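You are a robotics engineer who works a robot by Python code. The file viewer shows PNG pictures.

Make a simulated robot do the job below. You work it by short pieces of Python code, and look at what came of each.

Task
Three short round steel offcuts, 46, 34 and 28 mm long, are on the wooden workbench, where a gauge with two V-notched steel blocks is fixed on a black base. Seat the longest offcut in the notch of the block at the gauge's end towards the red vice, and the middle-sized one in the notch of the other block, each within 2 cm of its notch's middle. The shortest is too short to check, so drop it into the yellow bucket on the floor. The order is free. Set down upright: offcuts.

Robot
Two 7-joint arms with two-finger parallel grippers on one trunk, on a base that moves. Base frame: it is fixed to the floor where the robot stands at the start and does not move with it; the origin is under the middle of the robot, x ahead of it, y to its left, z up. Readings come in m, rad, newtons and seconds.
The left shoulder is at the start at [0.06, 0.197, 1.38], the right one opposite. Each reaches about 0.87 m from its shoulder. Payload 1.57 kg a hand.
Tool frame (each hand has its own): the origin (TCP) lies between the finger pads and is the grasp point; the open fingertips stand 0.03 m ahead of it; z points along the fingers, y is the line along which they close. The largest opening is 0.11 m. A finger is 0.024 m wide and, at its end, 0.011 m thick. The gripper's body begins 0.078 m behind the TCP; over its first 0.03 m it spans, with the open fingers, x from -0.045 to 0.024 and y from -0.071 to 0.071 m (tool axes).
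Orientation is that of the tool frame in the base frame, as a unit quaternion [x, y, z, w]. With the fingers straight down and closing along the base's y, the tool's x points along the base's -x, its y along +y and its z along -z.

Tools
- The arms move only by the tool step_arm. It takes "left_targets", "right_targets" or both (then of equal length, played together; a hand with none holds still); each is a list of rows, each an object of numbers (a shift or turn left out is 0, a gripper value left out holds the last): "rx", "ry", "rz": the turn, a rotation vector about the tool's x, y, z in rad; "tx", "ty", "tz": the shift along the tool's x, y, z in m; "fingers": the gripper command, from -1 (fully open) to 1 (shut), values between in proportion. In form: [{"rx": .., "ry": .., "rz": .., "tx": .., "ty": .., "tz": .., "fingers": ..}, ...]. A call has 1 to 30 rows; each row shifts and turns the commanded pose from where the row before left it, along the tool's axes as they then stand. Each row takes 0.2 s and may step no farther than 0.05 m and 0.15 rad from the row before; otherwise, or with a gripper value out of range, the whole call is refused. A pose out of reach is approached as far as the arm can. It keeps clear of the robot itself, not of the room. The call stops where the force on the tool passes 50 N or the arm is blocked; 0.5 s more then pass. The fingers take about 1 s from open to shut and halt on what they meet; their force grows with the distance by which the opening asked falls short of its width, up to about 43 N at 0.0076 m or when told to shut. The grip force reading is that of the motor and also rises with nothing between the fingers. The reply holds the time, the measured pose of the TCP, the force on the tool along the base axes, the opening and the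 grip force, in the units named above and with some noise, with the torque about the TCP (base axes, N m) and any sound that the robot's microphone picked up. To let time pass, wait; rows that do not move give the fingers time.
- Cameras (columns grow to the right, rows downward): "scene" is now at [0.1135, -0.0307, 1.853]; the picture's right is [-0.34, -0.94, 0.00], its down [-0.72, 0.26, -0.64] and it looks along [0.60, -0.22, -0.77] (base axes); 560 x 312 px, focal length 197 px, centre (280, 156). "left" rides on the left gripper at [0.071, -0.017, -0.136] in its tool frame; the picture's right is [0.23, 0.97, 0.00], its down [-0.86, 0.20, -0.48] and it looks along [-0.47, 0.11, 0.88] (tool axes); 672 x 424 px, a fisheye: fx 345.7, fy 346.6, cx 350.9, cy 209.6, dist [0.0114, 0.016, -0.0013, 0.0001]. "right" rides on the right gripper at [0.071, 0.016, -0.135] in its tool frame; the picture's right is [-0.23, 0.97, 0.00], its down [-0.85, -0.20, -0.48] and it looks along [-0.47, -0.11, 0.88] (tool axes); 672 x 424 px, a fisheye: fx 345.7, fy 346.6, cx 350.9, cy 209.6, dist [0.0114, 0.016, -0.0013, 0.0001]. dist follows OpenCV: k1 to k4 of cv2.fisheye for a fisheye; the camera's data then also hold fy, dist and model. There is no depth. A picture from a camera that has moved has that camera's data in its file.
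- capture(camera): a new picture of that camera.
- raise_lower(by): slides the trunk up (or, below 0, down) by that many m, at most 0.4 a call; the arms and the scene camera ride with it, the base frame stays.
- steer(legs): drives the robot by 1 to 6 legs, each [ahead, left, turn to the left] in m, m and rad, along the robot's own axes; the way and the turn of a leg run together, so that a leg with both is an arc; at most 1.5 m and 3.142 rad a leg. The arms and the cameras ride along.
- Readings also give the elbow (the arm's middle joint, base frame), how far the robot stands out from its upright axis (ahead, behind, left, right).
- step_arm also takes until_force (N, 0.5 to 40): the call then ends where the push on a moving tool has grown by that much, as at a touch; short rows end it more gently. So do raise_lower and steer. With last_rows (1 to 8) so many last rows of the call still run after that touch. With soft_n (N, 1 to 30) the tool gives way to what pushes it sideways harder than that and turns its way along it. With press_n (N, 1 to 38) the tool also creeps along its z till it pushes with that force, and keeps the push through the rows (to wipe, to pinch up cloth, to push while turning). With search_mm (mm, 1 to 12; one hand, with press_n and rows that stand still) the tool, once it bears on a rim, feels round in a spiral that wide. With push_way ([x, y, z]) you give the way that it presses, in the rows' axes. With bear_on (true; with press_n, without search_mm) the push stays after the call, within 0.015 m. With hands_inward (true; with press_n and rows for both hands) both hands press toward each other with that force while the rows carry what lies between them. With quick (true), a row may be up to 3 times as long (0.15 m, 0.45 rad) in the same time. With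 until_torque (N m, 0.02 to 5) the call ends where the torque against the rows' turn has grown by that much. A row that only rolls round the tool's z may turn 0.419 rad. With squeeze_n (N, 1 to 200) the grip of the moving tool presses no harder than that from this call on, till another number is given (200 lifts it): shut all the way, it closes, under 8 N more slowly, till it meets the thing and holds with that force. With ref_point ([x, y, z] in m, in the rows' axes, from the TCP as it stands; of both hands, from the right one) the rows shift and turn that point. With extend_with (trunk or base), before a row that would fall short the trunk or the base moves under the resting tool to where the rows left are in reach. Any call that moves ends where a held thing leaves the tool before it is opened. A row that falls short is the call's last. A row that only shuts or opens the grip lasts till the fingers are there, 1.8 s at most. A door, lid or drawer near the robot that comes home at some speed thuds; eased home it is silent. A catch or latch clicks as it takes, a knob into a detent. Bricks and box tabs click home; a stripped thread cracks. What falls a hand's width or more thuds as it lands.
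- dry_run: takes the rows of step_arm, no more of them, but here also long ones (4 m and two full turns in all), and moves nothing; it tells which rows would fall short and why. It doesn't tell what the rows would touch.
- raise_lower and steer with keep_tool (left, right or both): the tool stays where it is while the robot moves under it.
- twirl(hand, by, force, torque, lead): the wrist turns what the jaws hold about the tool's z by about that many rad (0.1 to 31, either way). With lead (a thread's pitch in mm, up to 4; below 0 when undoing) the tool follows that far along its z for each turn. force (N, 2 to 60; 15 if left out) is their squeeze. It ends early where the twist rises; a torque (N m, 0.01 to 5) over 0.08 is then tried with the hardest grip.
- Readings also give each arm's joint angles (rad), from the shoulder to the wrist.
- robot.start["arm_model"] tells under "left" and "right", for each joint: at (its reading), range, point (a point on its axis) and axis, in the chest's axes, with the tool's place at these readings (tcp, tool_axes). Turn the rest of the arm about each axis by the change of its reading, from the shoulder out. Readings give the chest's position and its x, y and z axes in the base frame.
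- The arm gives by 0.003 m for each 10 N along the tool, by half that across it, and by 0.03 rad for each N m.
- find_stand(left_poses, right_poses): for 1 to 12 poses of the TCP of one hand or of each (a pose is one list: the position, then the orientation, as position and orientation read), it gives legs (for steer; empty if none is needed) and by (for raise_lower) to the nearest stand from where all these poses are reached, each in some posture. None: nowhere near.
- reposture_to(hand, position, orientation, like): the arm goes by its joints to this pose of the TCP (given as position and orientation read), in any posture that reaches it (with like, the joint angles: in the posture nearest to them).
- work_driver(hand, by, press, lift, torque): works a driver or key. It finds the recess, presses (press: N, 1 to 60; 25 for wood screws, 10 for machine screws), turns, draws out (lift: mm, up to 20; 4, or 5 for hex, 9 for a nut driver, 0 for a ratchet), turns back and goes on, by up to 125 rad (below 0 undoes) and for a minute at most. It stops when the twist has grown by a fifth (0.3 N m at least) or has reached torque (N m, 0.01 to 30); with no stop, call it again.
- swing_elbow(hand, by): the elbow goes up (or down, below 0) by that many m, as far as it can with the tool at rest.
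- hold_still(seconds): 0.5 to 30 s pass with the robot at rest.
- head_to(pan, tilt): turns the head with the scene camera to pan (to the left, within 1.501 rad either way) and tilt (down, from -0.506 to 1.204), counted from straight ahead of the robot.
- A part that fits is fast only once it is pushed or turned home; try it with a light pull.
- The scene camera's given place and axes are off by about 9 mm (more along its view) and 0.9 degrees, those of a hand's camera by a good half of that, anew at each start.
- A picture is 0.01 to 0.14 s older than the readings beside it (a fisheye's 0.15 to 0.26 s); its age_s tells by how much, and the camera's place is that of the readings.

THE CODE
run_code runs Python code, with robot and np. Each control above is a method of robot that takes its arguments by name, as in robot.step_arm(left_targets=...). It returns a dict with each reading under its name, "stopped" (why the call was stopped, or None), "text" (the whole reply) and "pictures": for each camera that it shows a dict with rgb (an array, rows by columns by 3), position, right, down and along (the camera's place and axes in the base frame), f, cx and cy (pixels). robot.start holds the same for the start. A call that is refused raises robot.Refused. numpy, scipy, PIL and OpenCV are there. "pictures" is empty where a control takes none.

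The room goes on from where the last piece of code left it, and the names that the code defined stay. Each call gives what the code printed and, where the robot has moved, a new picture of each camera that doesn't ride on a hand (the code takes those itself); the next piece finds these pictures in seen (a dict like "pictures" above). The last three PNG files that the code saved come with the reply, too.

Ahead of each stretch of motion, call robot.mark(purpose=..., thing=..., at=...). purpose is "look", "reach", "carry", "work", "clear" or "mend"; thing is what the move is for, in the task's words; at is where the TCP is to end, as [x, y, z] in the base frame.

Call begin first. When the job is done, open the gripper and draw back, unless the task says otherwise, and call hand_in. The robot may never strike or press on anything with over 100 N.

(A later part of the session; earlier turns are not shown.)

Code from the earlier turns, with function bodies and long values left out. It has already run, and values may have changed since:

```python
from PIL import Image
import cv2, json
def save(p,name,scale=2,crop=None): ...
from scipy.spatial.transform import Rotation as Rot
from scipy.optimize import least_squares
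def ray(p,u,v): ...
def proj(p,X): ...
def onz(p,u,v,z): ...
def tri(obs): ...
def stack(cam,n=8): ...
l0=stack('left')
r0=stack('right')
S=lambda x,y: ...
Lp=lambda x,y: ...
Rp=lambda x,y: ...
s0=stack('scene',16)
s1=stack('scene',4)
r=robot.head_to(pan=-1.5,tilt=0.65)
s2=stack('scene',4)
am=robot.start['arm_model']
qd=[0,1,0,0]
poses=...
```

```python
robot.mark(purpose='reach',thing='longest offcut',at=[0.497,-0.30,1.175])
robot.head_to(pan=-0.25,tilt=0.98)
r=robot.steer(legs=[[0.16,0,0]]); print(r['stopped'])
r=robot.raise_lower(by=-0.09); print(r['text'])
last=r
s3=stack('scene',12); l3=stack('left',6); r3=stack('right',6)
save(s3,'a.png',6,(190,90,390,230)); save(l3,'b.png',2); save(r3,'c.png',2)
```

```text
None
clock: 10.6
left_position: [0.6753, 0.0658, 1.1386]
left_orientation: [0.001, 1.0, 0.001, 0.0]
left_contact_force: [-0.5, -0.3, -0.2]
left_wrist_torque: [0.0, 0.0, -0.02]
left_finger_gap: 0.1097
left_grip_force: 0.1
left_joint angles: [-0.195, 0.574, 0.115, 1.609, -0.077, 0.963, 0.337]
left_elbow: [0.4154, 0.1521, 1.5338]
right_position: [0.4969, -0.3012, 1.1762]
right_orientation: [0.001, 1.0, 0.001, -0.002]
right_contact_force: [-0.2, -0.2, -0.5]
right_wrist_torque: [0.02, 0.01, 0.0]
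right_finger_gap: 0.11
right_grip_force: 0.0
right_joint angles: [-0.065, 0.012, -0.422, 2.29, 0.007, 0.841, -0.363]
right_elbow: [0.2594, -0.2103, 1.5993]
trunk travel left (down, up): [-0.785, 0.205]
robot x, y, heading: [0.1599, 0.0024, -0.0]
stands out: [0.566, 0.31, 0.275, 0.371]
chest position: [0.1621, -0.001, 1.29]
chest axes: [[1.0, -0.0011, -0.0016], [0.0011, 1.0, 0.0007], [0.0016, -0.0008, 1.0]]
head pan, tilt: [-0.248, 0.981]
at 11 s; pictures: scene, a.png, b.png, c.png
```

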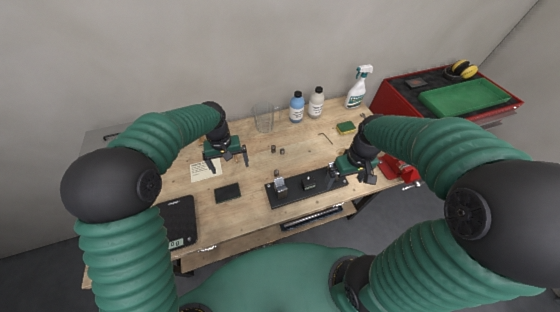

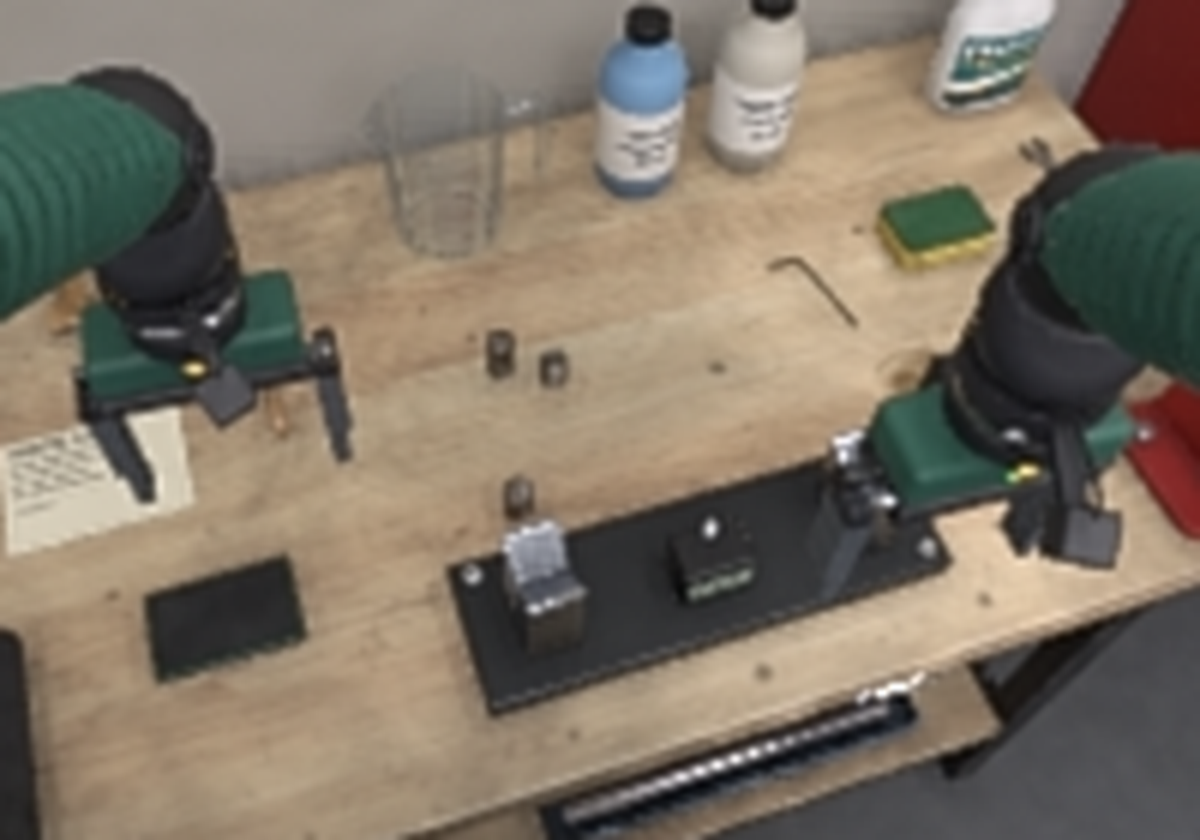

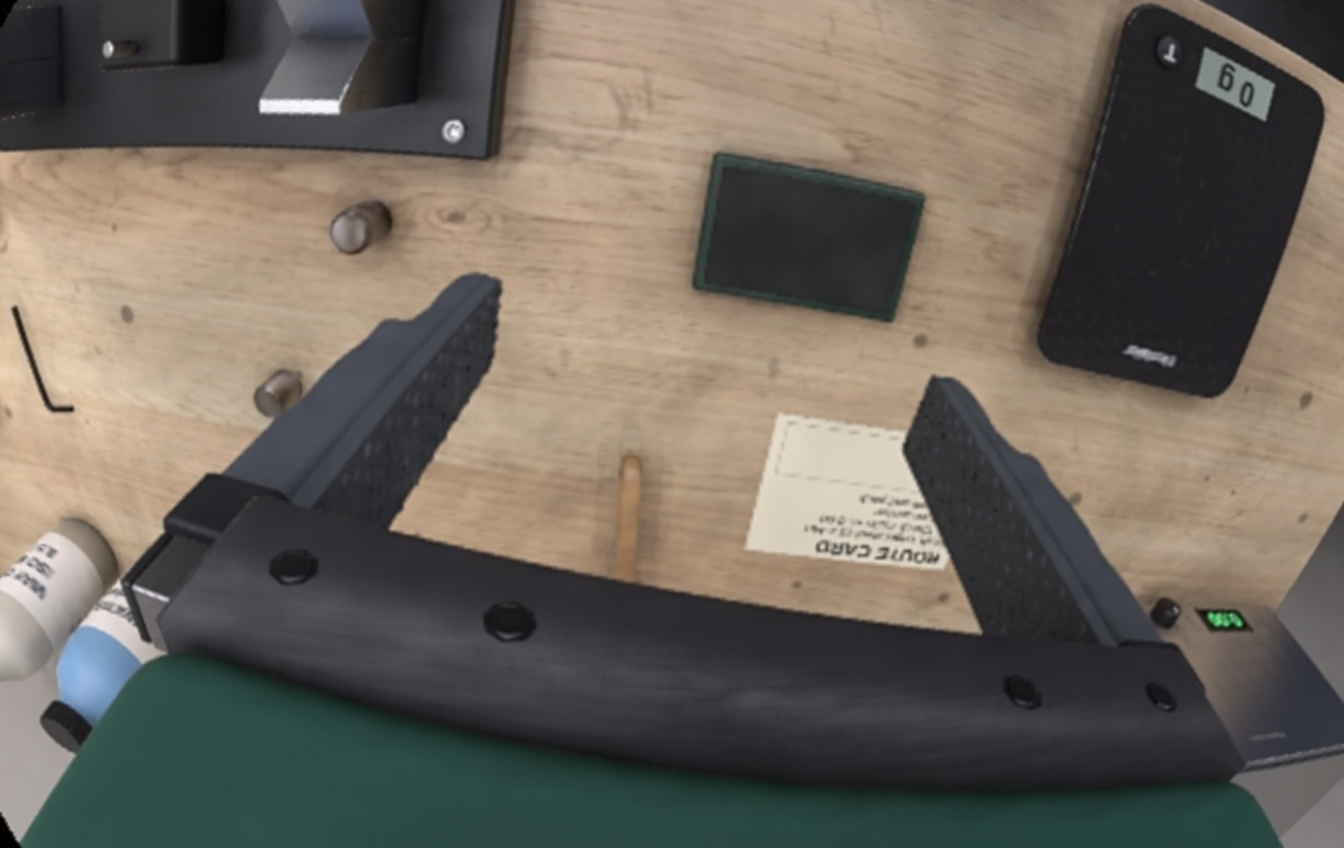

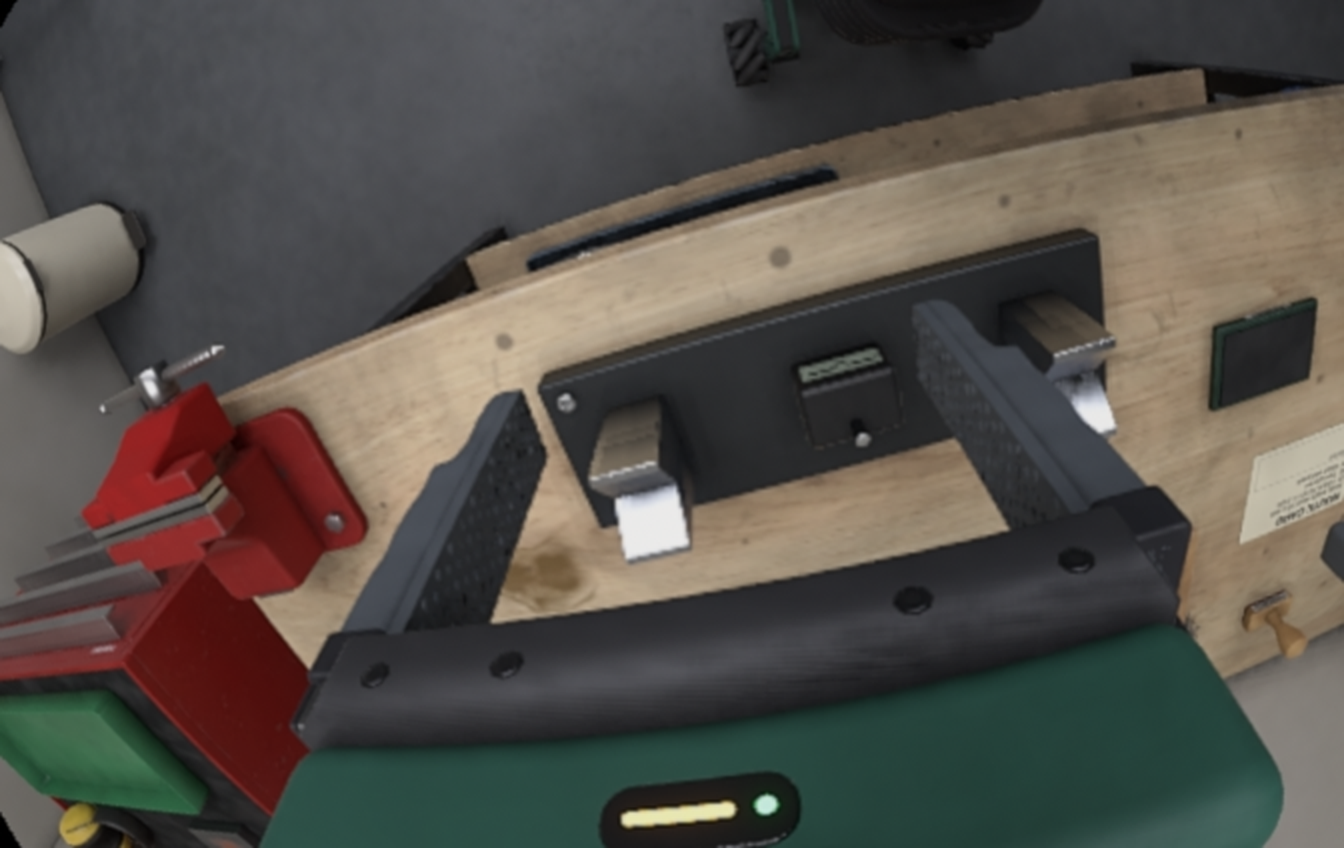

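```python
save(l3,'a.png',6,(90,0,270,220)); save(r3,'b.png',10,(270,185,370,295)); save(s3,'c.png',20,(262,138,297,200))
```

```text
at 11 s; pictures: a.png, b.png, c.png
```

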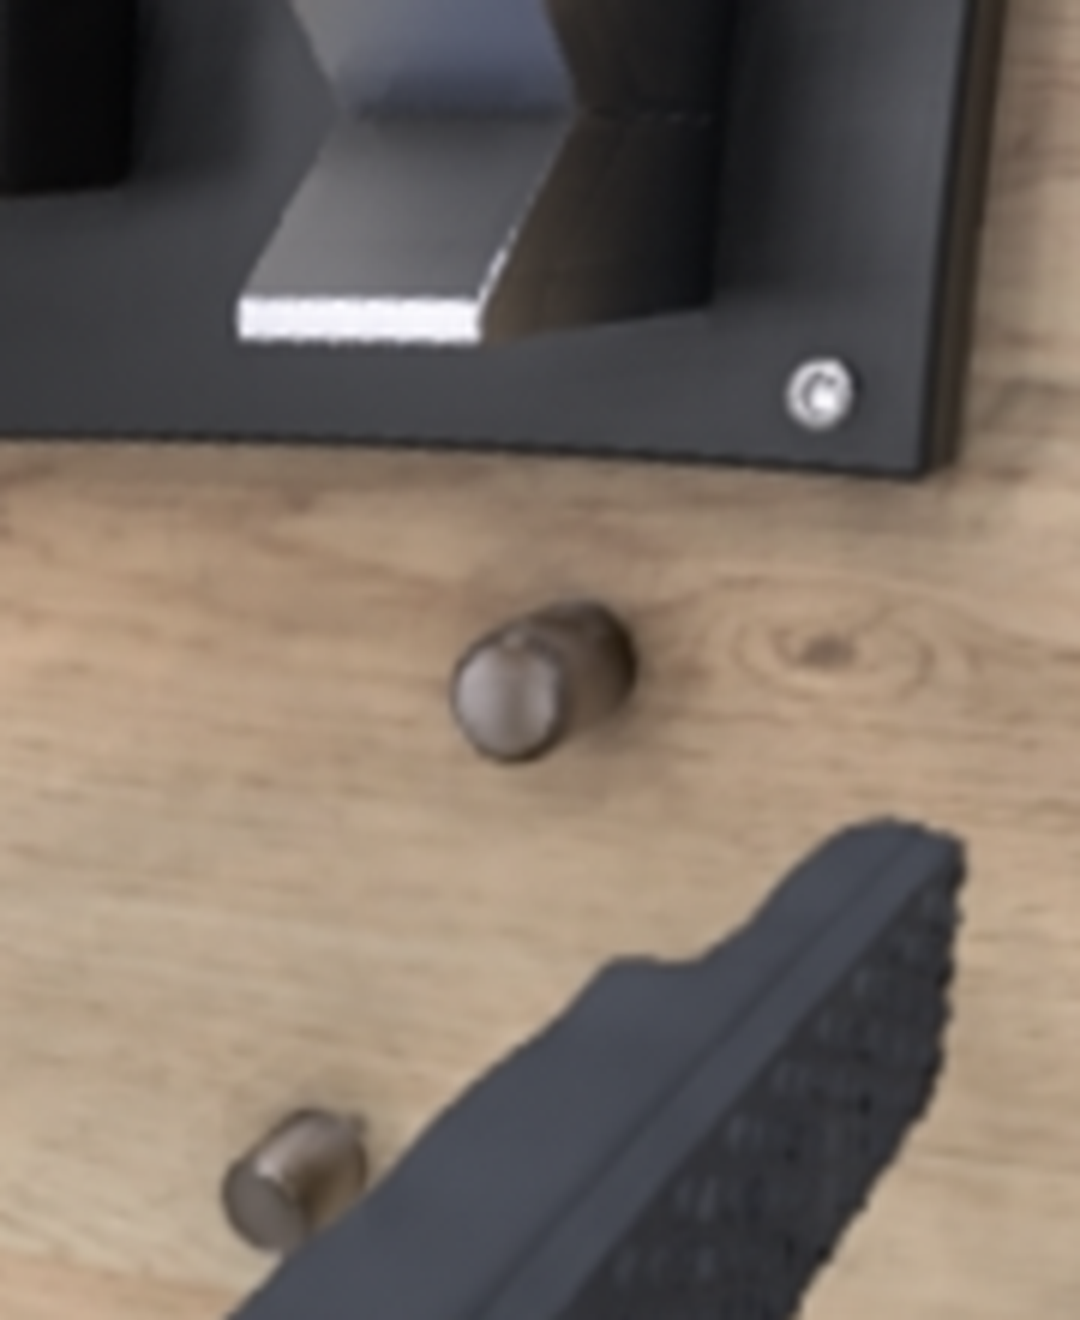

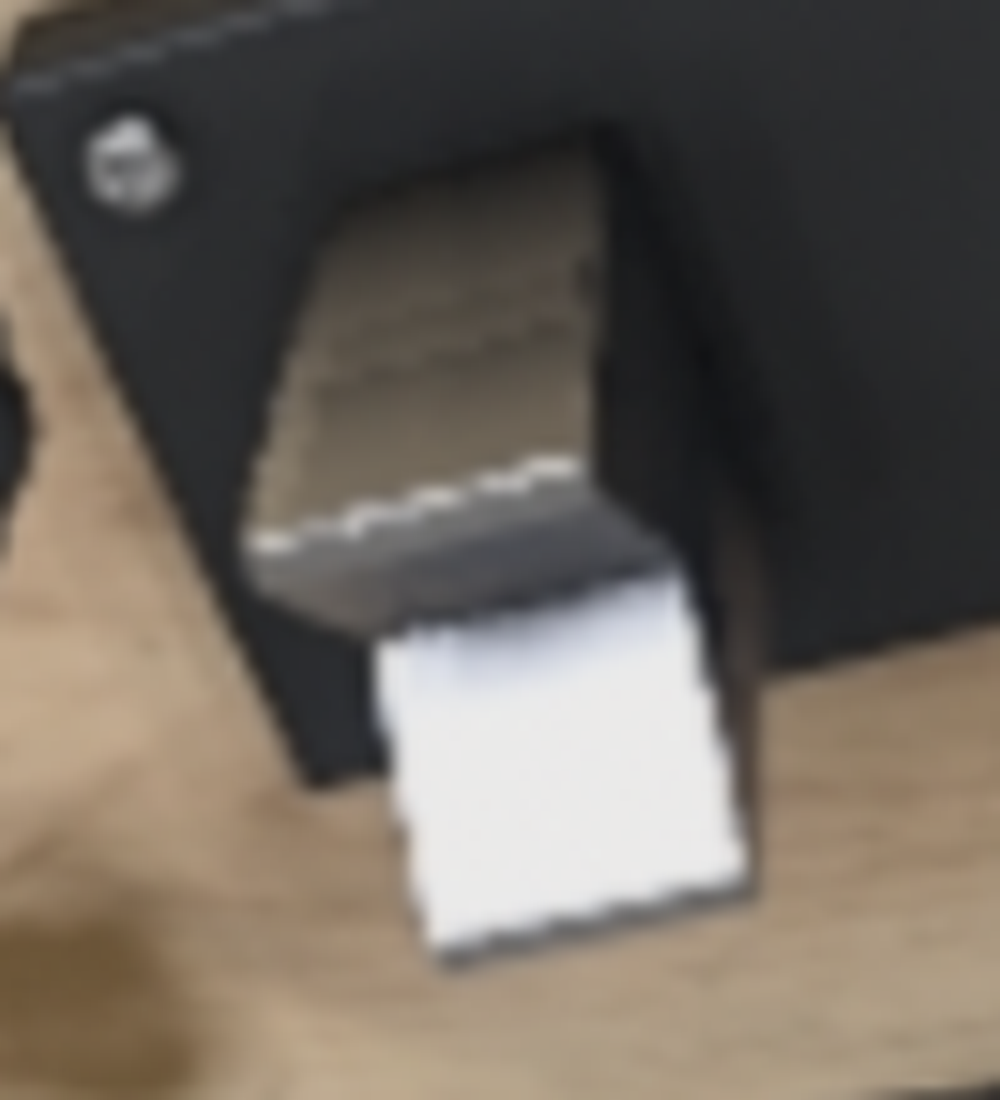

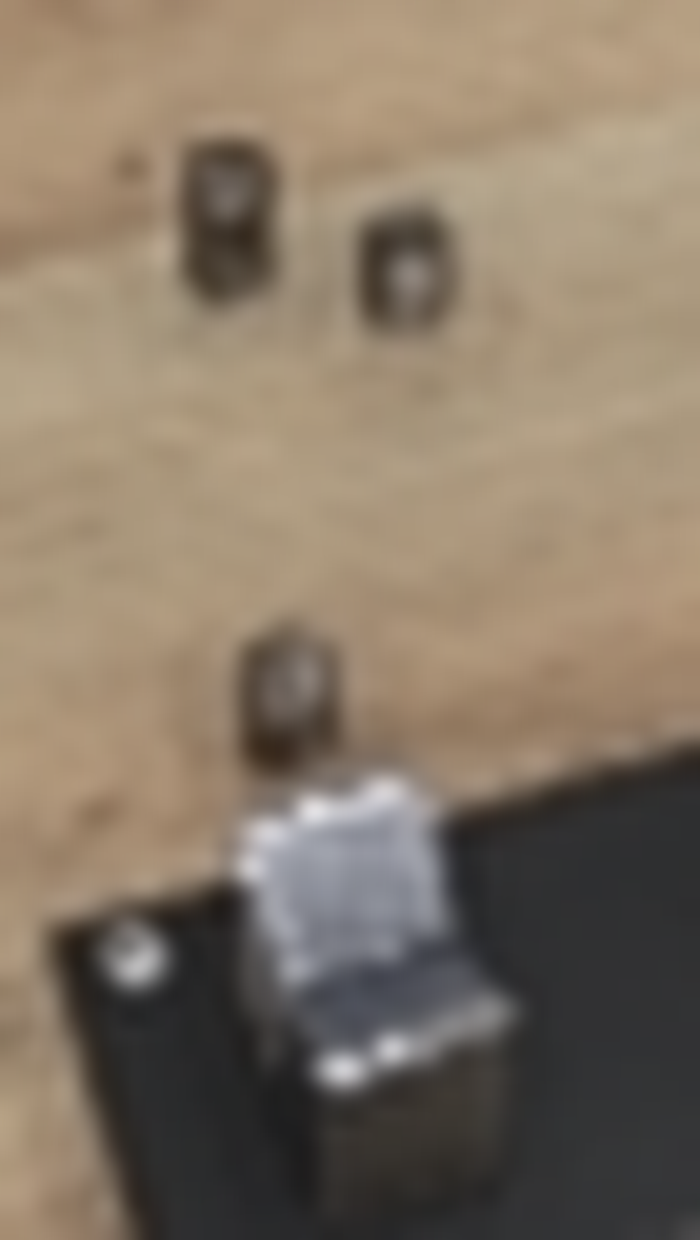

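```python
L3=lambda x,y:(l3,90+x/6,y/6); R3=lambda x,y:(r3,270+x/10,185+y/10); S3=lambda x,y:(s3,190+x/6,90+y/6); S3c=lambda x,y:(s3,262+x/20,138+y/20)
H=lambda p,x,y:(p,x/2,y/2)
for p in (l0,l3): p['cam']='l'
for p in (r0,r3): p['cam']='r'
for p in (s0,s3): p['cam']='s'
feat=dict(
 knot1=[S(698,688),H(l0,258,139),Rp(558,81),H(r3,780,257),S3(764,672)],
 knot2=[H(l0,86,140),Rp(31,221),H(r3,504,341),S3(985,599)],
 knot3=[S(378,822),Lp(1106,22),H(r3,1005,201),S3(574,735)],
 knot4=[S(598,192),(l0,107.3,220.6),H(l3,127,314),S3(717,368)],
 knot5=[H(l0,816,481),H(l3,920,341),S3(113,596)],
 screwR=[S(962,458),Lp(233,148),Rp(157,343),R3(131,165),S3(927,548)],
 screwL=[S(185,567),L3(820,394),S3c(134,955)],
 tip=[S(583,437),Lp(528,381),Rp(702,433),H(r3,863,439),H(l3,109,48),S3(711,526)],
 ink1=[H(l0,661,361),H(l3,716,153),H(r3,1215,325),S3(307,634)],
 ink2=[H(l0,814,383),H(l3,925,194),H(r3,1316,298)],
 ink3=[H(l0,793,471),H(l3,893,321),H(r3,1311,379),S3(144,595)],
 ink4=[H(l0,647,450),H(l3,693,287),H(r3,1210,410),S3(288,556)],
)
# gauge model points: (block side, along sign(+1 left), across (-1 front,0 apex,+1 back))
gobs=[(-1,-1,-1,Lp(108,268)),(-1,1,-1,Lp(192,268)),(-1,-1,1,Lp(140,466)),(-1,1,1,Lp(224,477)),(-1,-1,0,Lp(183,340)),(-1,1,0,Lp(265,347)),
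 (1,-1,-1,Lp(840,326)),(1,1,-1,Lp(992,340)),(1,-1,0,Lp(890,422)),(1,1,0,Lp(1035,434)),
 (-1,-1,-1,R3(243,545)),(-1,1,-1,R3(586,460)),(-1,-1,0,R3(376,642)),(-1,1,0,R3(682,566)),(-1,-1,1,R3(437,972)),(-1,1,1,R3(760,897)),
 (1,-1,1,L3(238,337)),(1,1,1,L3(482,343)),(1,-1,0,L3(337,113)),(1,1,0,L3(578,116)),
 (1,1,-1,H(r3,1116,339)),(1,1,1,H(r3,1116,430)),(1,1,-1,S3c(318,1085)),(1,-1,-1,S3c(515,1015))]
def corr(p,c):
    q=dict(p); M=np.array([p['right'],p['down'],p['along']]).T
    q['position']=np.array(p['position'])+M@c[:3]; M2=M@Rot.from_rotvec(c[3:]).as_matrix()
    q['right'],q['down'],q['along']=M2.T; return q
def gpt(g,b,a,c):
    cx,cy,yaw,sp,th,w,zt,za=g
    ex=np.array([np.cos(yaw),np.sin(yaw),0]); ey=np.array([-np.sin(yaw),np.cos(yaw),0])
    return np.array([cx,cy,za if c==0 else zt])+ey*(b*sp/2+a*th/2)+ex*c*w/2
def solve():
    names=list(feat); X0=np.concatenate([tri(feat[n])[0] for n in names])
    x0=np.concatenate([np.zeros(18),[0.62,-0.236,0.07,0.25,0.036,0.06,1.017,0.99],[0.912],X0])
    def res(x):
        C=dict(l=x[:6],r=x[6:12],s=x[12:18]); g=x[18:26]; zb=x[26]; P=x[27:].reshape(-1,3); o=[]
        for n,X in zip(names,P):
            for p,u,v in feat[n]: o+=list((proj(corr(p,C[p['cam']]),X)-[u,v])/0.5)
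            if n.startswith('knot'): o.append((X[2]-zb)/0.0003)
        for b,a,c,(p,u,v) in gobs: o+=list((proj(corr(p,C[p['cam']]),gpt(g,b,a,c))-[u,v])/0.7)
        for k,(st,sr) in dict(l=(.003,.005),r=(.003,.005),s=(.006,.01)).items(): o+=list(C[k][:3]/st)+list(C[k][3:]/sr)
        return np.array(o)
    sol=least_squares(res,x0,loss='soft_l1',x_scale=0.01); x=sol.x
    print('rms',np.sqrt(np.mean(sol.fun**2)))
    return dict(l=x[:6],r=x[6:12],s=x[12:18]),x[18:26],x[26],dict(zip(names,x[27:].reshape(-1,3)))
C,g,zb,P=solve(); print(C,g,zb,P,sep='\n')
print('R notch',gpt(g,-1,0,0),'L notch',gpt(g,1,0,0))
cc=lambda o:(corr(o[0],C[o[0]['cam']]),o[1],o[2])
print('Ctop',tri([cc(L3(510,697)),cc(S3c(290,675)),cc(S(262,420))]))
print('Btop',tri([cc(L3(262,1203)),cc(S3c(405,250)),cc(S(312,203))]))
print('Cbase',onz(*cc(L3(582,662)),zb),'Bbase',onz(*cc(L3(325,1155)),zb))
print('Atop',[onz(*cc(o),zb+.046) for o in (S3c(228,180),S(215,178))],'Abase',[onz(*cc(o),zb) for o in (S3c(228,262),S(222,222))])
```

```text
rms 0.5996544572875591
{'l': array([-0.0012,  0.0024,  0.0081,  0.0006,  0.0007, -0.0066]), 'r': array([-0.001 , -0.0021, -0.0082, -0.0039,  0.003 , -0.0051]), 's': array([-0.0029,  0.0001,  0.0006,  0.0045,  0.0015, -0.002 ])}
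[ 0.6285 -0.2381  0.0717  0.258   0.0396  0.0616  1.0093  0.9847]
0.9026143642036896
{'knot1': array([ 0.5418, -0.261 ,  0.9026]), 'knot2': array([ 0.5555, -0.4487,  0.9026]), 'knot3': array([ 0.5316, -0.1109,  0.9026]), 'knot4': array([ 0.8166, -0.3208,  0.9026]), 'knot5': array([0.7243, 0.208 , 0.9026]), 'screwR': array([ 0.5966, -0.4122,  0.9303]), 'screwL': array([ 0.661 , -0.0648,  0.9308]), 'tip': array([ 0.6276, -0.238 ,  0.9908]), 'ink1': array([0.6496, 0.0662, 0.9068]), 'ink2': array([0.6408, 0.1785, 0.9089]), 'ink3': array([0.7131, 0.1831, 0.9147]), 'ink4': array([0.7233, 0.0711, 0.9085])}
R notch [ 0.6377 -0.3668  0.9847] L notch [ 0.6192 -0.1095  0.9847]
Ctop (array([ 0.7215, -0.1164,  0.9338]), [array([-0. , -0.1]), array([-0.1, -0. ]), array([0.1, 0. ])])
Btop (array([ 0.8366, -0.1746,  0.9336]), [array([ 0.2, -1.1]), array([-0.1, -0.2]), array([ 0., -0.])])
Cbase [ 0.7226 -0.1166  0.9026] Bbase [ 0.8428 -0.1774  0.9026]
Atop [array([ 0.857 , -0.1337,  0.9486]), array([ 0.8561, -0.1315,  0.9486])] Abase [array([ 0.8642, -0.1341,  0.9026]), array([ 0.8647, -0.1326,  0.9026])]
at 11 s; pictures: none, as the robot has not moved
```

```python
from scipy.spatial.transform import Slerp
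from scipy.interpolate import BSpline
RD=Rot.from_quat([0,1,0,0])
def ori(yaw=0,tilt=0): return Rot.from_euler('z',yaw)*Rot.from_euler('y',-tilt)*RD
def gapcmd(g): return float(np.clip(1-2*g/0.11,-1,1))
def pose(h,r=None):
    r=r or last; return np.array(r[h+'_position']),Rot.from_quat(r[h+'_orientation'])
cmd={h:pose(h) for h in('left','right')}
def plan(h,pts,R1=None,f0=None,f1=None,n=None,v=0.035,rot_end=1.0,start=None):
    p0,R0=start or cmd[h]; R1=R1 if R1 is not None else R0
    Pn=np.array([p0]+[np.array(p,float) for p in pts]); k=min(3,len(Pn)-1)
    kn=np.concatenate([np.zeros(k),np.linspace(0,1,len(Pn)-k+1),np.ones(k)])
    u=np.linspace(0,1,400); Q=BSpline(kn,Pn,k)(u); sl=np.concatenate([[0],np.cumsum(np.linalg.norm(np.diff(Q,axis=0),axis=1))])
    ang=(R0.inv()*R1).magnitude()
    n=n or int(max(2,np.ceil(1.5*sl[-1]/v),np.ceil(1.5*ang/0.12/rot_end)))
    t=np.arange(1,n+1)/n; e=3*t**2-2*t**3
    tr=np.minimum(t/rot_end,1); er=3*tr**2-2*tr**3
    ps=np.stack([np.interp(e*sl[-1],sl,Q[:,i]) for i in range(3)],1) if sl[-1]>1e-6 else np.repeat(p0[None],n,0)
    Rs=Slerp([0,1],Rot.concatenate([R0,R1]))(er); rows=[]; p,R=p0,R0
    for i in range(n):
        d=R.inv().apply(ps[i]-p); w=(R.inv()*Rs[i]).as_rotvec()
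        row=dict(zip(['tx','ty','tz','rx','ry','rz'],map(float,list(d)+list(w))))
        if f1 is not None: row['fingers']=float(f1 if f0 is None else f0+(f1-f0)*er[i])
        rows.append(row); p,R=ps[i],Rs[i]
    return rows,(p,R)
def show(r,hs=('left','right')):
    print('t',r['clock'],'stopped',r['stopped'])
    for h in hs:
        p,R=pose(h,r); print(h,p,'err',(p-cmd[h][0])*1000,'rot err',(R*cmd[h][1].inv()).as_rotvec(),'F',r[h+'_contact_force'],'T',r[h+'_wrist_torque'],'gap',r[h+'_finger_gap'],'grip',r[h+'_grip_force'])
    ex=[l for l in r['text'].split('\n') if not any(l.startswith(k) for k in('clock','left_','right_','trunk','robot x','stands','chest','head'))]
    if ex: print(ex)
def go(h,pts,R1=None,f0=None,f1=None,n=None,v=0.035,rot_end=1.0,extra=0,**kw):
    global last
    rows,end=plan(h,pts,R1,f0,f1,n,v,rot_end); rows+= [{}]*extra
    last=robot.step_arm(**{h+'_targets':rows},**kw)
    cmd[h]=end if not last['stopped'] else (pose(h)[0],end[1])
    show(last,(h,)); return last
YAW=0.072; TILT=np.radians(16)
RA=ori(YAW,TILT); zA=RA.apply([0,0,1])
gA=np.array([0.861-0.005,-0.133,0.905+0.052]); preA=gA-0.10*zA
rows,end=plan('right',[[0.68,-0.22,1.17],preA-0.06*zA,preA],RA,-1,gapcmd(0.05))
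rows2,_=plan('right',[gA],RA,start=end)
print(len(rows),preA,robot.dry_run(right_targets=rows+rows2)['text'])
```

```text
18 [ 0.8285 -0.135   1.0531] every row is in reach
at 11 s; pictures: scene
```

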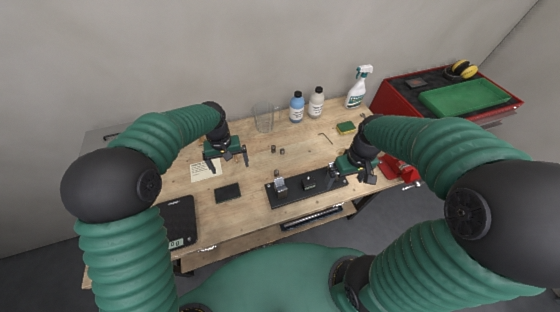

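```python
robot.mark(purpose='reach',thing='longest offcut',at=list(map(float,gA)))
go('right',[[0.68,-0.22,1.17],preA-0.06*zA,preA],RA,-1,gapcmd(0.05))
r4=stack('right',6); r4['cam']='r'; l4=stack('left',4); l4['cam']='l'
save(r4,'a.png',2); save(r4,'b.png',6,(270,90,470,270))
print(last['right_joint angles'],last['chest position'])
```

```text
t 15.1 stopped None
right [ 0.8281 -0.1328  1.0548] err [-0.4077  2.1829  1.6738] rot err [ 0.0017 -0.0019  0.003 ] F [0.4, -0.7, 0.5] T [-0.02, -0.03, -0.01] gap 0.0502 grip 0.0
["right joints allow a turn about the tool's z of: [2.269, -3.491]"]
[-0.223, 0.941, -0.188, 1.281, 0.227, 0.654, -0.105] [0.1643, 0.0001, 1.2885]
at 15 s; pictures: scene, a.png, b.png
```

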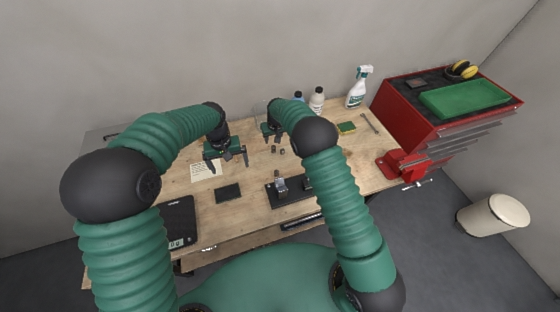

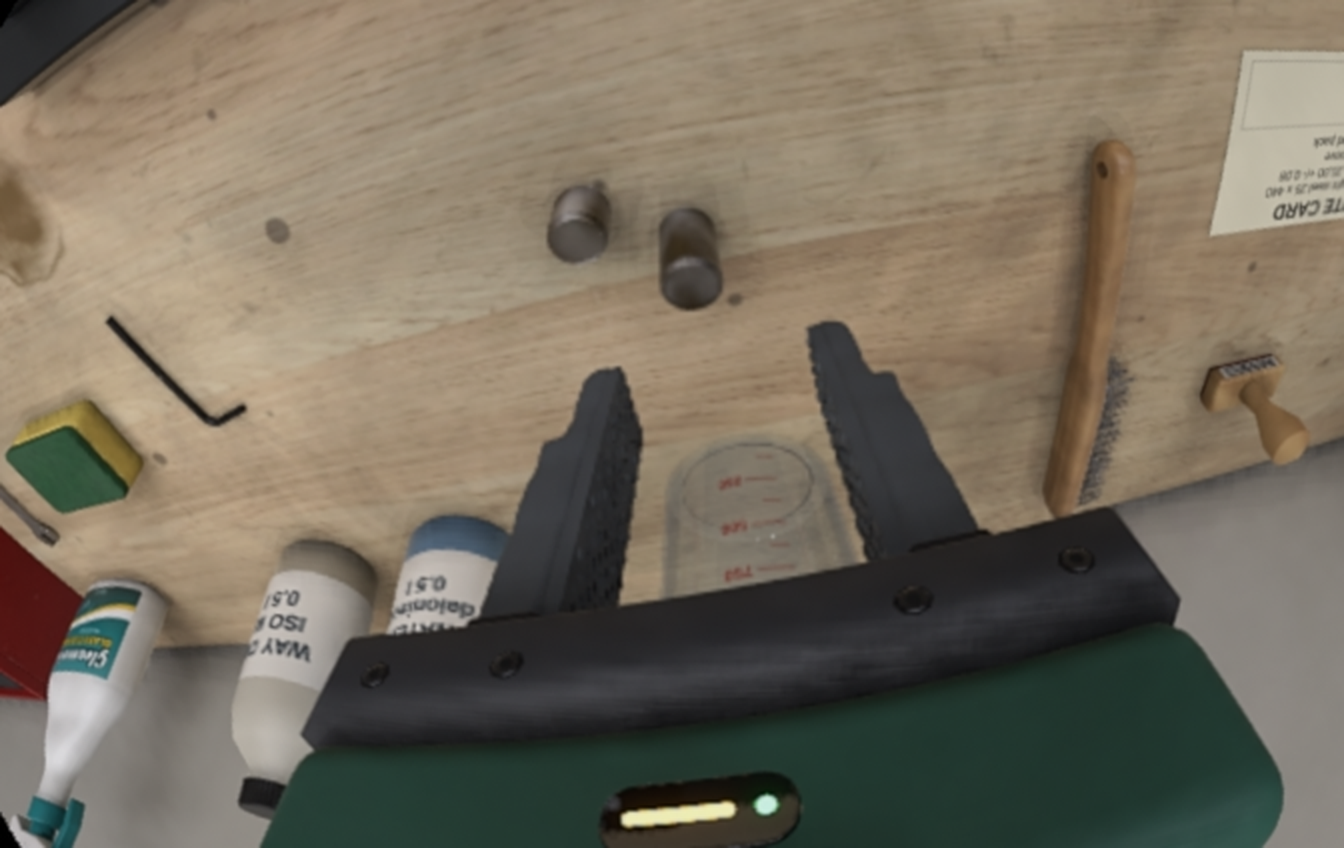

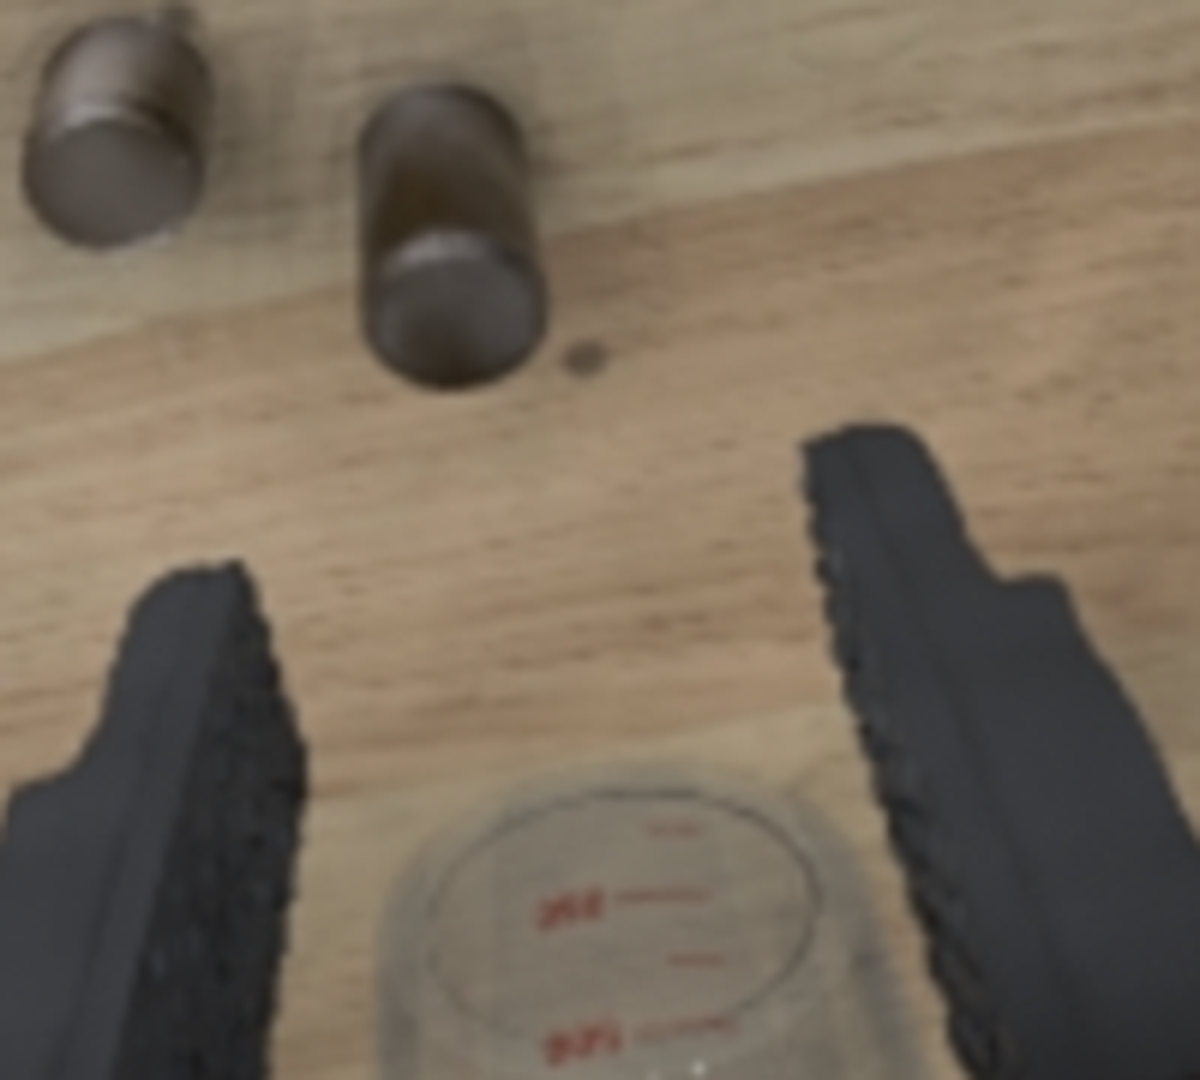

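```python
R4=lambda x,y:(r4,270+x/6,90+y/6)
feat['knot4'].append(H(r4,277,231))
feat['knot6']=[R4(586,357),S3c(130,165),(s0,243+152/24,150+228/24)]
feat['knot7']=[H(r4,211,115),H(r3,745,541),Lp(507,597),H(l3,86,228)]
feat['key1']=[H(r4,110,318),H(l3,15,307),H(l0,113,425),S3(856,324)]
feat['Btop']=[R4(113,178),L3(262,1203)]
C,g,zb,P=solve(); print(C,g,zb,{k:P[k] for k in('knot4','knot6','knot7','key1','Btop')},sep='\n')
pR,RR=pose('right')
def toolpt(h,t,r=None):
    p,R=pose(h,r); return p+R.apply(t)
for cam in (r4,corr(r4,C['r'])):
    print([(proj(cam,toolpt('right',[x,sy*0.0251,0.03]))-[270,90])*6 for sy in(-1,1) for x in(0.012,-0.012)])
def cylpts(c,L,r=0.0125,ax=(0,0,1),n=48):
    ax=np.array(ax,float); e1=np.cross(ax,[0,1,0]) if abs(ax[1])<.9 else np.cross(ax,[0,0,1]); e1/=np.linalg.norm(e1); e2=np.cross(ax,e1)
    t=np.linspace(0,2*np.pi,n); ring=r*(np.outer(np.cos(t),e1)+np.outer(np.sin(t),e2))
    return [np.array(c)+ring,np.array(c)+ring+ax*L]
def overlay(p,polys,name,crop,scale,cal=True,gain=1.0):
    q=corr(p,C[p['cam']]) if cal else p
    im=np.array(Image.fromarray(np.clip(p['rgb']*gain,0,255).astype(np.uint8)).crop(crop).resize(((crop[2]-crop[0])*scale,(crop[3]-crop[1])*scale),Image.LANCZOS))
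    for P_ in polys:
        uv=(proj(q,P_)-crop[:2])*scale; cv2.polylines(im,[np.round(uv).astype(np.int32)],False,(0,255,0),1,cv2.LINE_AA)
    Image.fromarray(im).save(name)
def fitcyl(obs,x0,zb):
    # obs: list of (picture, outline points); outline = convex hull of both rims
    def res(x):
        o=[]
        for p,pts in obs:
            q=corr(p,C[p['cam']]); ch=0.001
            rings=cylpts([x[0],x[1],zb+ch],x[2]-2*ch,x[3],n=90)+cylpts([x[0],x[1],zb],x[2],x[3]-ch,n=90)
            uv=proj(q,np.concatenate(rings)); from scipy.spatial import ConvexHull
            E=ConvexHull(uv).equations
            o+=[np.max(E[:,:2]@np.array(pt)+E[:,2]) for pt in pts]
        return o
    s=least_squares(res,x0,x_scale=0.001); return s.x,np.round(s.fun,2)
f4=lambda pts:(r4,[R4(*p)[1:] for p in pts]); f3=lambda pts:(l3,[L3(*p)[1:] for p in pts])
print('A',fitcyl([f4([(442,84),(385,103),(500,105),(358,160),(360,290),(527,160),(547,300),(455,389),(385,360),(522,362)])],[0.861,-0.133,0.046,0.012],zb))
print('B',fitcyl([f4([(125,16),(60,42),(38,90),(22,165),(45,222),(105,249),(180,220),(205,170),(213,90),(190,42)])],[0.84,-0.176,0.028,0.012],zb))
print('C',fitcyl([f3([(450,695),(470,645),(510,764),(468,746),(580,600),(622,617),(637,662),(555,745),(520,619)])],[0.722,-0.116,0.034,0.012],zb))
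```

```text
rms 2.1018005868238228
{'l': array([-0.0005,  0.0034,  0.0045,  0.001 ,  0.0003, -0.0068]), 'r': array([-0.0011, -0.0012, -0.0126, -0.0037,  0.0025, -0.0052]), 's': array([-0.0034, -0.0006, -0.0023,  0.005 ,  0.0022, -0.0024])}
[ 0.6275 -0.2381  0.0719  0.2584  0.0397  0.0617  1.0129  0.9883]
0.9066238083679999
{'knot4': array([ 0.8153, -0.3204,  0.9067]), 'knot6': array([ 0.9006, -0.1172,  0.9066]), 'knot7': array([ 0.7524, -0.3254,  0.9067]), 'key1': array([ 0.8294, -0.4544,  0.9095]), 'Btop': array([ 0.8391, -0.1757,  0.9361])}
[array([160.7535, 473.5243]), array([237.2343, 710.2595]), array([729.8993, 347.2504]), array([777.8703, 597.4119])]
[array([189.6271, 492.7468]), array([258.9432, 714.1107]), array([722.9767, 378.5733]), array([766.5624, 611.4515])]
A (array([ 0.8606, -0.1343,  0.0431,  0.0121]), array([-0.02,  0.11, -0.12, -0.06,  0.2 ,  0.22, -0.18,  0.26, -0.36,
       -0.01]))
B (array([ 0.8414, -0.1767,  0.0246,  0.0123]), array([-0.07, -0.06,  0.01, -0.12,  0.19,  0.2 , -0.53,  0.09,  0.25,
        0.07]))
C (array([ 0.7204, -0.1158,  0.0346,  0.0118]), array([-0.28,  0.08,  0.01,  0.24, -0.36,  0.24, -0.06, -0.1 ,  0.24]))
at 15 s; pictures: none, as the robot has not moved
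```

```python
def tag(p,h,r):
    p['tp'],p['tR']=pose(h,r); return p
tag(r4,'right',last); tag(l4,'left',last)
# camera pose in tool frame as given
def intool(p):
    q=dict(p); Ri=p['tR'].inv(); q['position']=Ri.apply(p['position']-p['tp'])
    for k in('right','down','along'): q[k]=Ri.apply(p[k])
    return q
TC=dict(r=intool(r4),l=intool(l4))
for k in TC: print(k,[TC[k][a] for a in('position','right','down','along')])
save(r3,'a.png',6,(220,135,500,250)); save(l3,'b.png',6,(210,125,490,245))
for n in ('knot6','knot7','key1','knot4','Btop'):
    print(n,[np.round(proj(corr(p,C[p['cam']]),P[n])-[u,v],1) for p,u,v in feat[n]])
```

```text
r [array([ 0.0708,  0.0177, -0.1364]), array([-0.2278,  0.9737,  0.    ]), array([-0.854 , -0.1999, -0.4804]), array([-0.4678, -0.1095,  0.8771])]
l [array([ 0.071 , -0.0154, -0.1367]), array([ 0.2276,  0.9737, -0.0019]), array([-0.8564,  0.1993, -0.4763]), array([-0.4634,  0.11  ,  0.8793])]
knot6 [array([0.1, 0. ]), array([ 0.3, -0.1]), array([0.2, 0.2])]
knot7 [array([-0. ,  0.1]), array([-0.2, -0.1]), array([-0.2, -0.1]), array([14.2,  0. ])]
key1 [array([-0.1,  0. ]), array([0.3, 0.1]), array([-0.3, -0.1]), array([-0.3, -0.1])]
knot4 [array([0.2, 0. ]), array([ 0.1, -0.3]), array([0.1, 0. ]), array([ 0.2, -0.1]), array([0. , 0.1])]
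Btop [array([-0.1, -0.3]), array([0. , 0.7])]
at 15 s; pictures: a.png, b.png
```

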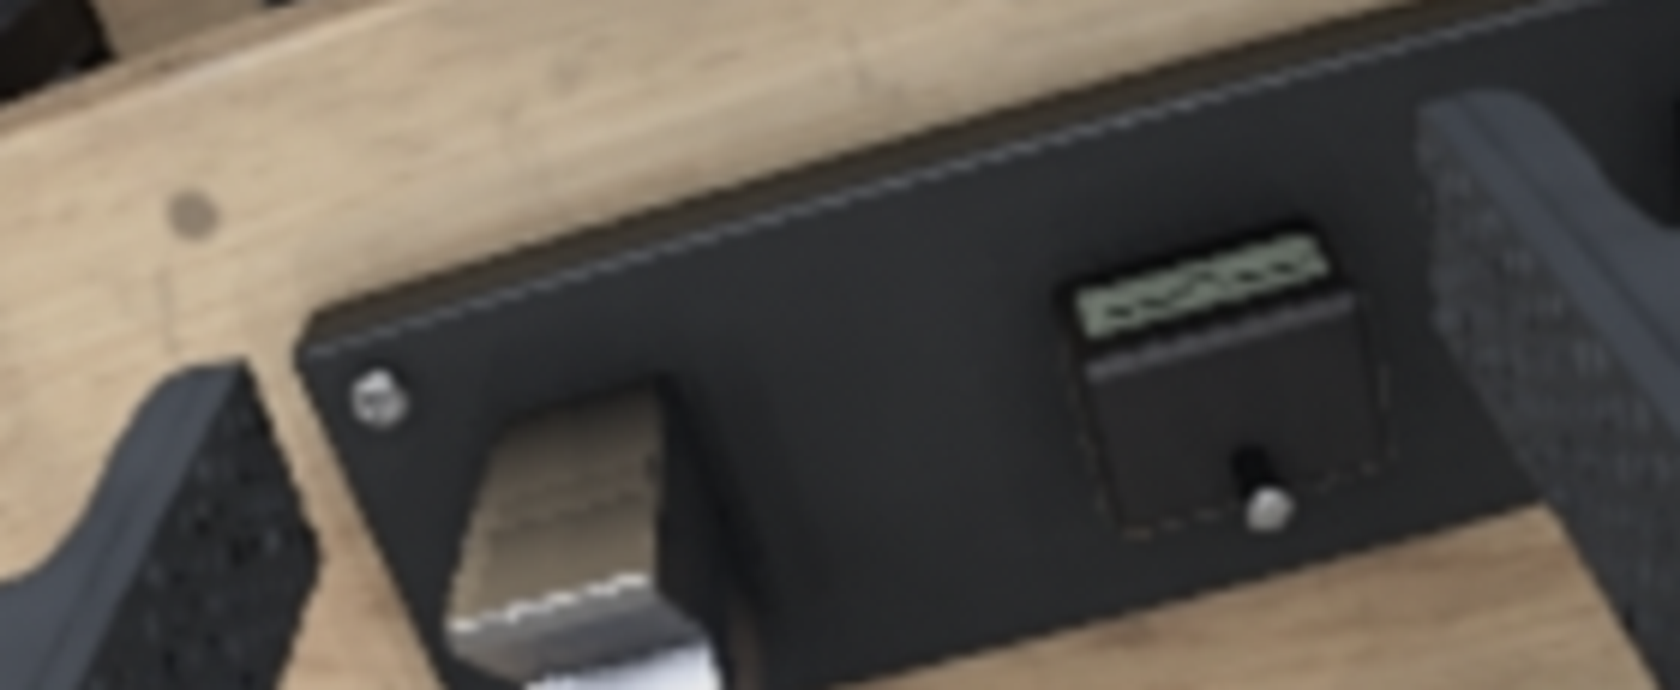

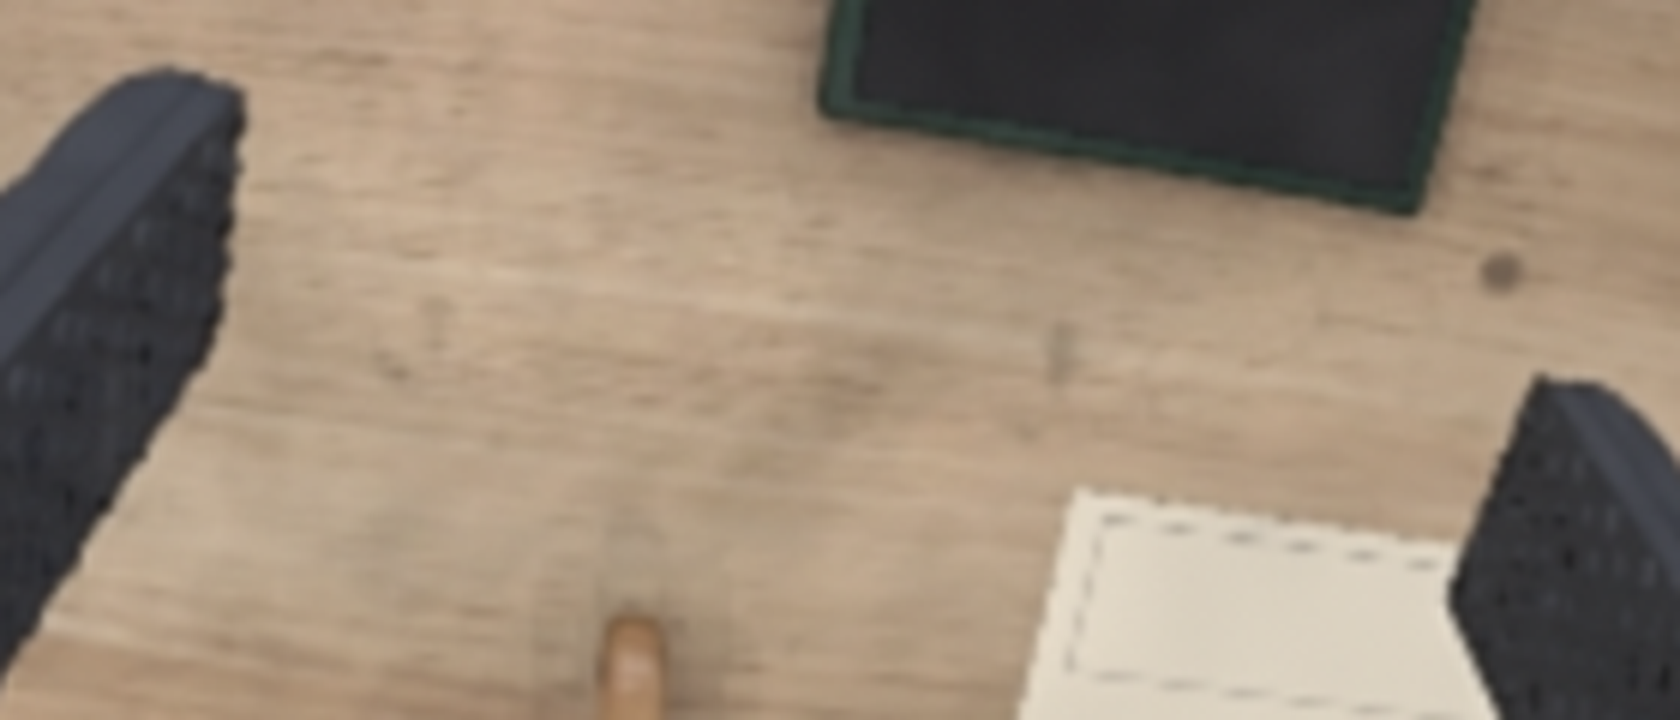

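```python
feat['knot7']=feat['knot7'][:3]
tag(r0,'right',robot.start); tag(l0,'left',robot.start)
TC=dict(r=intool(r0),l=intool(l0))
for k in TC: print(k,[TC[k][a] for a in('position','right','down','along')])
fa=lambda x,y:(220+x/6,135+y/6); fb=lambda x,y:(210+x/6,125+y/6)
fobs=[('r',1,-0.055,fa(243,357)),('r',-1,-0.055,fa(322,552)),('r',1,0.055,fa(1418,108)),('r',-1,0.055,fa(1437,325)),
      ('r',1,-0.0251,R4(240,560)[1:]),('r',-1,-0.0251,R4(308,752)[1:]),('r',1,0.0251,R4(800,443)[1:]),
      ('l',1,-0.0549,fb(247,92)),('l',-1,-0.0549,fb(220,335)),('l',1,0.0549,fb(1540,373)),('l',-1,0.0549,fb(1447,597))]
sobs=[('r',0,-1,(375,675)),('r',1,-1,(506,664)),('r',1,1,(913,600)),('r',0,1,(1076,560)),('l',0,-1,(293,567)),('l',1,-1,(509,621)),('l',1,1,(1023,691)),('l',0,1,(1160,696))]
def solve(verbose=True):
    names=list(feat); X0=np.concatenate([tri(feat[n])[0] for n in names])
    pics={id(o[0]):o[0] for n in names for o in feat[n]}; pics.update({id(o[3][0]):o[3][0] for o in gobs}); ids=list(pics)
    x0=np.concatenate([np.zeros(18),[0.62,-0.236,0.07,0.25,0.036,0.06,1.017,0.99],[0.912],[0.011,0.03,0.0],np.zeros(6*len(ids)),X0])
    def res(x):
        C=dict(l=x[:6],r=x[6:12],s=x[12:18]); g=x[18:26]; zb=x[26]; fw,fz,fx=x[27:30]; D=x[30:30+6*len(ids)].reshape(-1,6); P=x[30+6*len(ids):].reshape(-1,3); o=[]
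        Q={i:corr(pics[i],C[pics[i]['cam']]+D[j]) for j,i in enumerate(ids)}
        for n,X in zip(names,P):
            for p,u,v in feat[n]: o+=list((proj(Q[id(p)],X)-[u,v])/0.4)
            if n.startswith('knot'): o.append((X[2]-zb)/0.0003)
        for b,a,c,(p,u,v) in gobs: o+=list((proj(Q[id(p)],gpt(g,b,a,c))-[u,v])/0.7)
        for k,(st,sr) in dict(l=(.003,.005),r=(.003,.005),s=(.006,.01)).items(): o+=list(C[k][:3]/st)+list(C[k][3:]/sr)
        o+=list((D[:,:3]/0.0006).ravel())+list((D[:,3:]/0.0015).ravel())
        o+=[(fw-0.011)/0.002,(fz-0.03)/0.001,fx/0.0005]
        for k,sx,y,uv in fobs: o+=list((proj(corr(TC[k],C[k]),[fx+sx*fw,y,fz])-uv)/0.8)
        return np.array(o)
    sol=least_squares(res,x0,loss='soft_l1',x_scale=0.01,max_nfev=40); x=sol.x
    print('rms',np.sqrt(np.mean(sol.fun**2)),'finger',x[27:30],np.round(sol.fun[-2*len(fobs):]*.8,1))
    for j,i in enumerate(ids): pics[i]['D']=x[30+6*j:36+6*j]
    return dict(l=x[:6],r=x[6:12],s=x[12:18]),x[18:26],x[26],dict(zip(names,x[30+6*len(ids):].reshape(-1,3)))
C,g,zb,P=solve(); print(C,g,zb,{k:P[k] for k in('knot4','knot6','knot7','key1','Btop')},sep='\n')
print([p['D'] for p in (r0,r3,r4,l0,l3)])
print('R notch',gpt(g,-1,0,0),'L notch',gpt(g,1,0,0))
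oA=[f4([(442,84),(385,103),(500,105),(358,160),(360,290),(527,160),(547,300),(455,389),(385,360),(522,362)])]
oB=[f4([(125,16),(60,42),(38,90),(22,165),(45,222),(105,249),(180,220),(205,170),(213,90),(190,42)])]
oC=[f3([(450,695),(470,645),(510,764),(468,746),(580,600),(622,617),(637,662),(555,745),(520,619)])]
print('A',fitcyl(oA,[0.861,-0.133,0.046,0.012],zb)[0],'B',fitcyl(oB,[0.84,-0.176,0.028,0.012],zb)[0],'C',fitcyl(oC,[0.722,-0.116,0.034,0.012],zb)[0])
```

```text
r [array([ 0.0725,  0.0159, -0.1347]), array([-0.227 ,  0.9739, -0.0013]), array([-0.8539, -0.1997, -0.4806]), array([-0.4683, -0.108 ,  0.8768])]
l [array([ 0.0705, -0.0178, -0.1337]), array([ 0.2284,  0.9735, -0.0018]), array([-0.8558,  0.1999, -0.4772]), array([-0.4641,  0.1104,  0.8788])]
rms 0.598132796992021 finger [ 0.0109  0.0296 -0.0001] [-0.  -0.1 -0.7 -0.1 -0.1  0.1  0.3  0.   1.  -0.3  0.2  1.8 -1.1 -0.1
  0.3 -0.5 -0.  -0.3 -0.5  1.1  0.2 -0.3]
{'l': array([-0.002 , -0.0009,  0.0082,  0.0015, -0.0015, -0.0045]), 'r': array([-0.0045, -0.0039, -0.0092, -0.0005,  0.0005, -0.003 ]), 's': array([-0.0014,  0.0011, -0.0012,  0.003 ,  0.0042, -0.0008])}
[ 0.6256 -0.2418  0.0691  0.2595  0.0398  0.0619  1.0066  0.9819]
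0.8998932421219261
{'knot4': array([ 0.814 , -0.3249,  0.8999]), 'knot6': array([ 0.9001, -0.1208,  0.8999]), 'knot7': array([ 0.7506, -0.3297,  0.8999]), 'key1': array([ 0.8278, -0.4596,  0.9029]), 'Btop': array([ 0.8382, -0.1793,  0.93  ])}
[array([ 0.0001,  0.0001, -0.    , -0.0004,  0.0005,  0.    ]), array([-0.0001, -0.0001,  0.0001,  0.0003, -0.0002, -0.0001]), array([-0.0001, -0.0004, -0.0001,  0.0004, -0.0002, -0.0002]), array([ 0.0003,  0.0002, -0.0004,  0.0002, -0.0002,  0.    ]), array([-0.0005,  0.0002,  0.0004, -0.0005,  0.    , -0.0009])]
R notch [ 0.6346 -0.3712  0.9819] L notch [ 0.6167 -0.1123  0.9819]
A [ 0.8606 -0.1377  0.0435  0.0122] B [ 0.8412 -0.1805  0.0248  0.0124] C [ 0.7186 -0.1189  0.0347  0.0118]
at 15 s; pictures: none, as the robot has not moved
```

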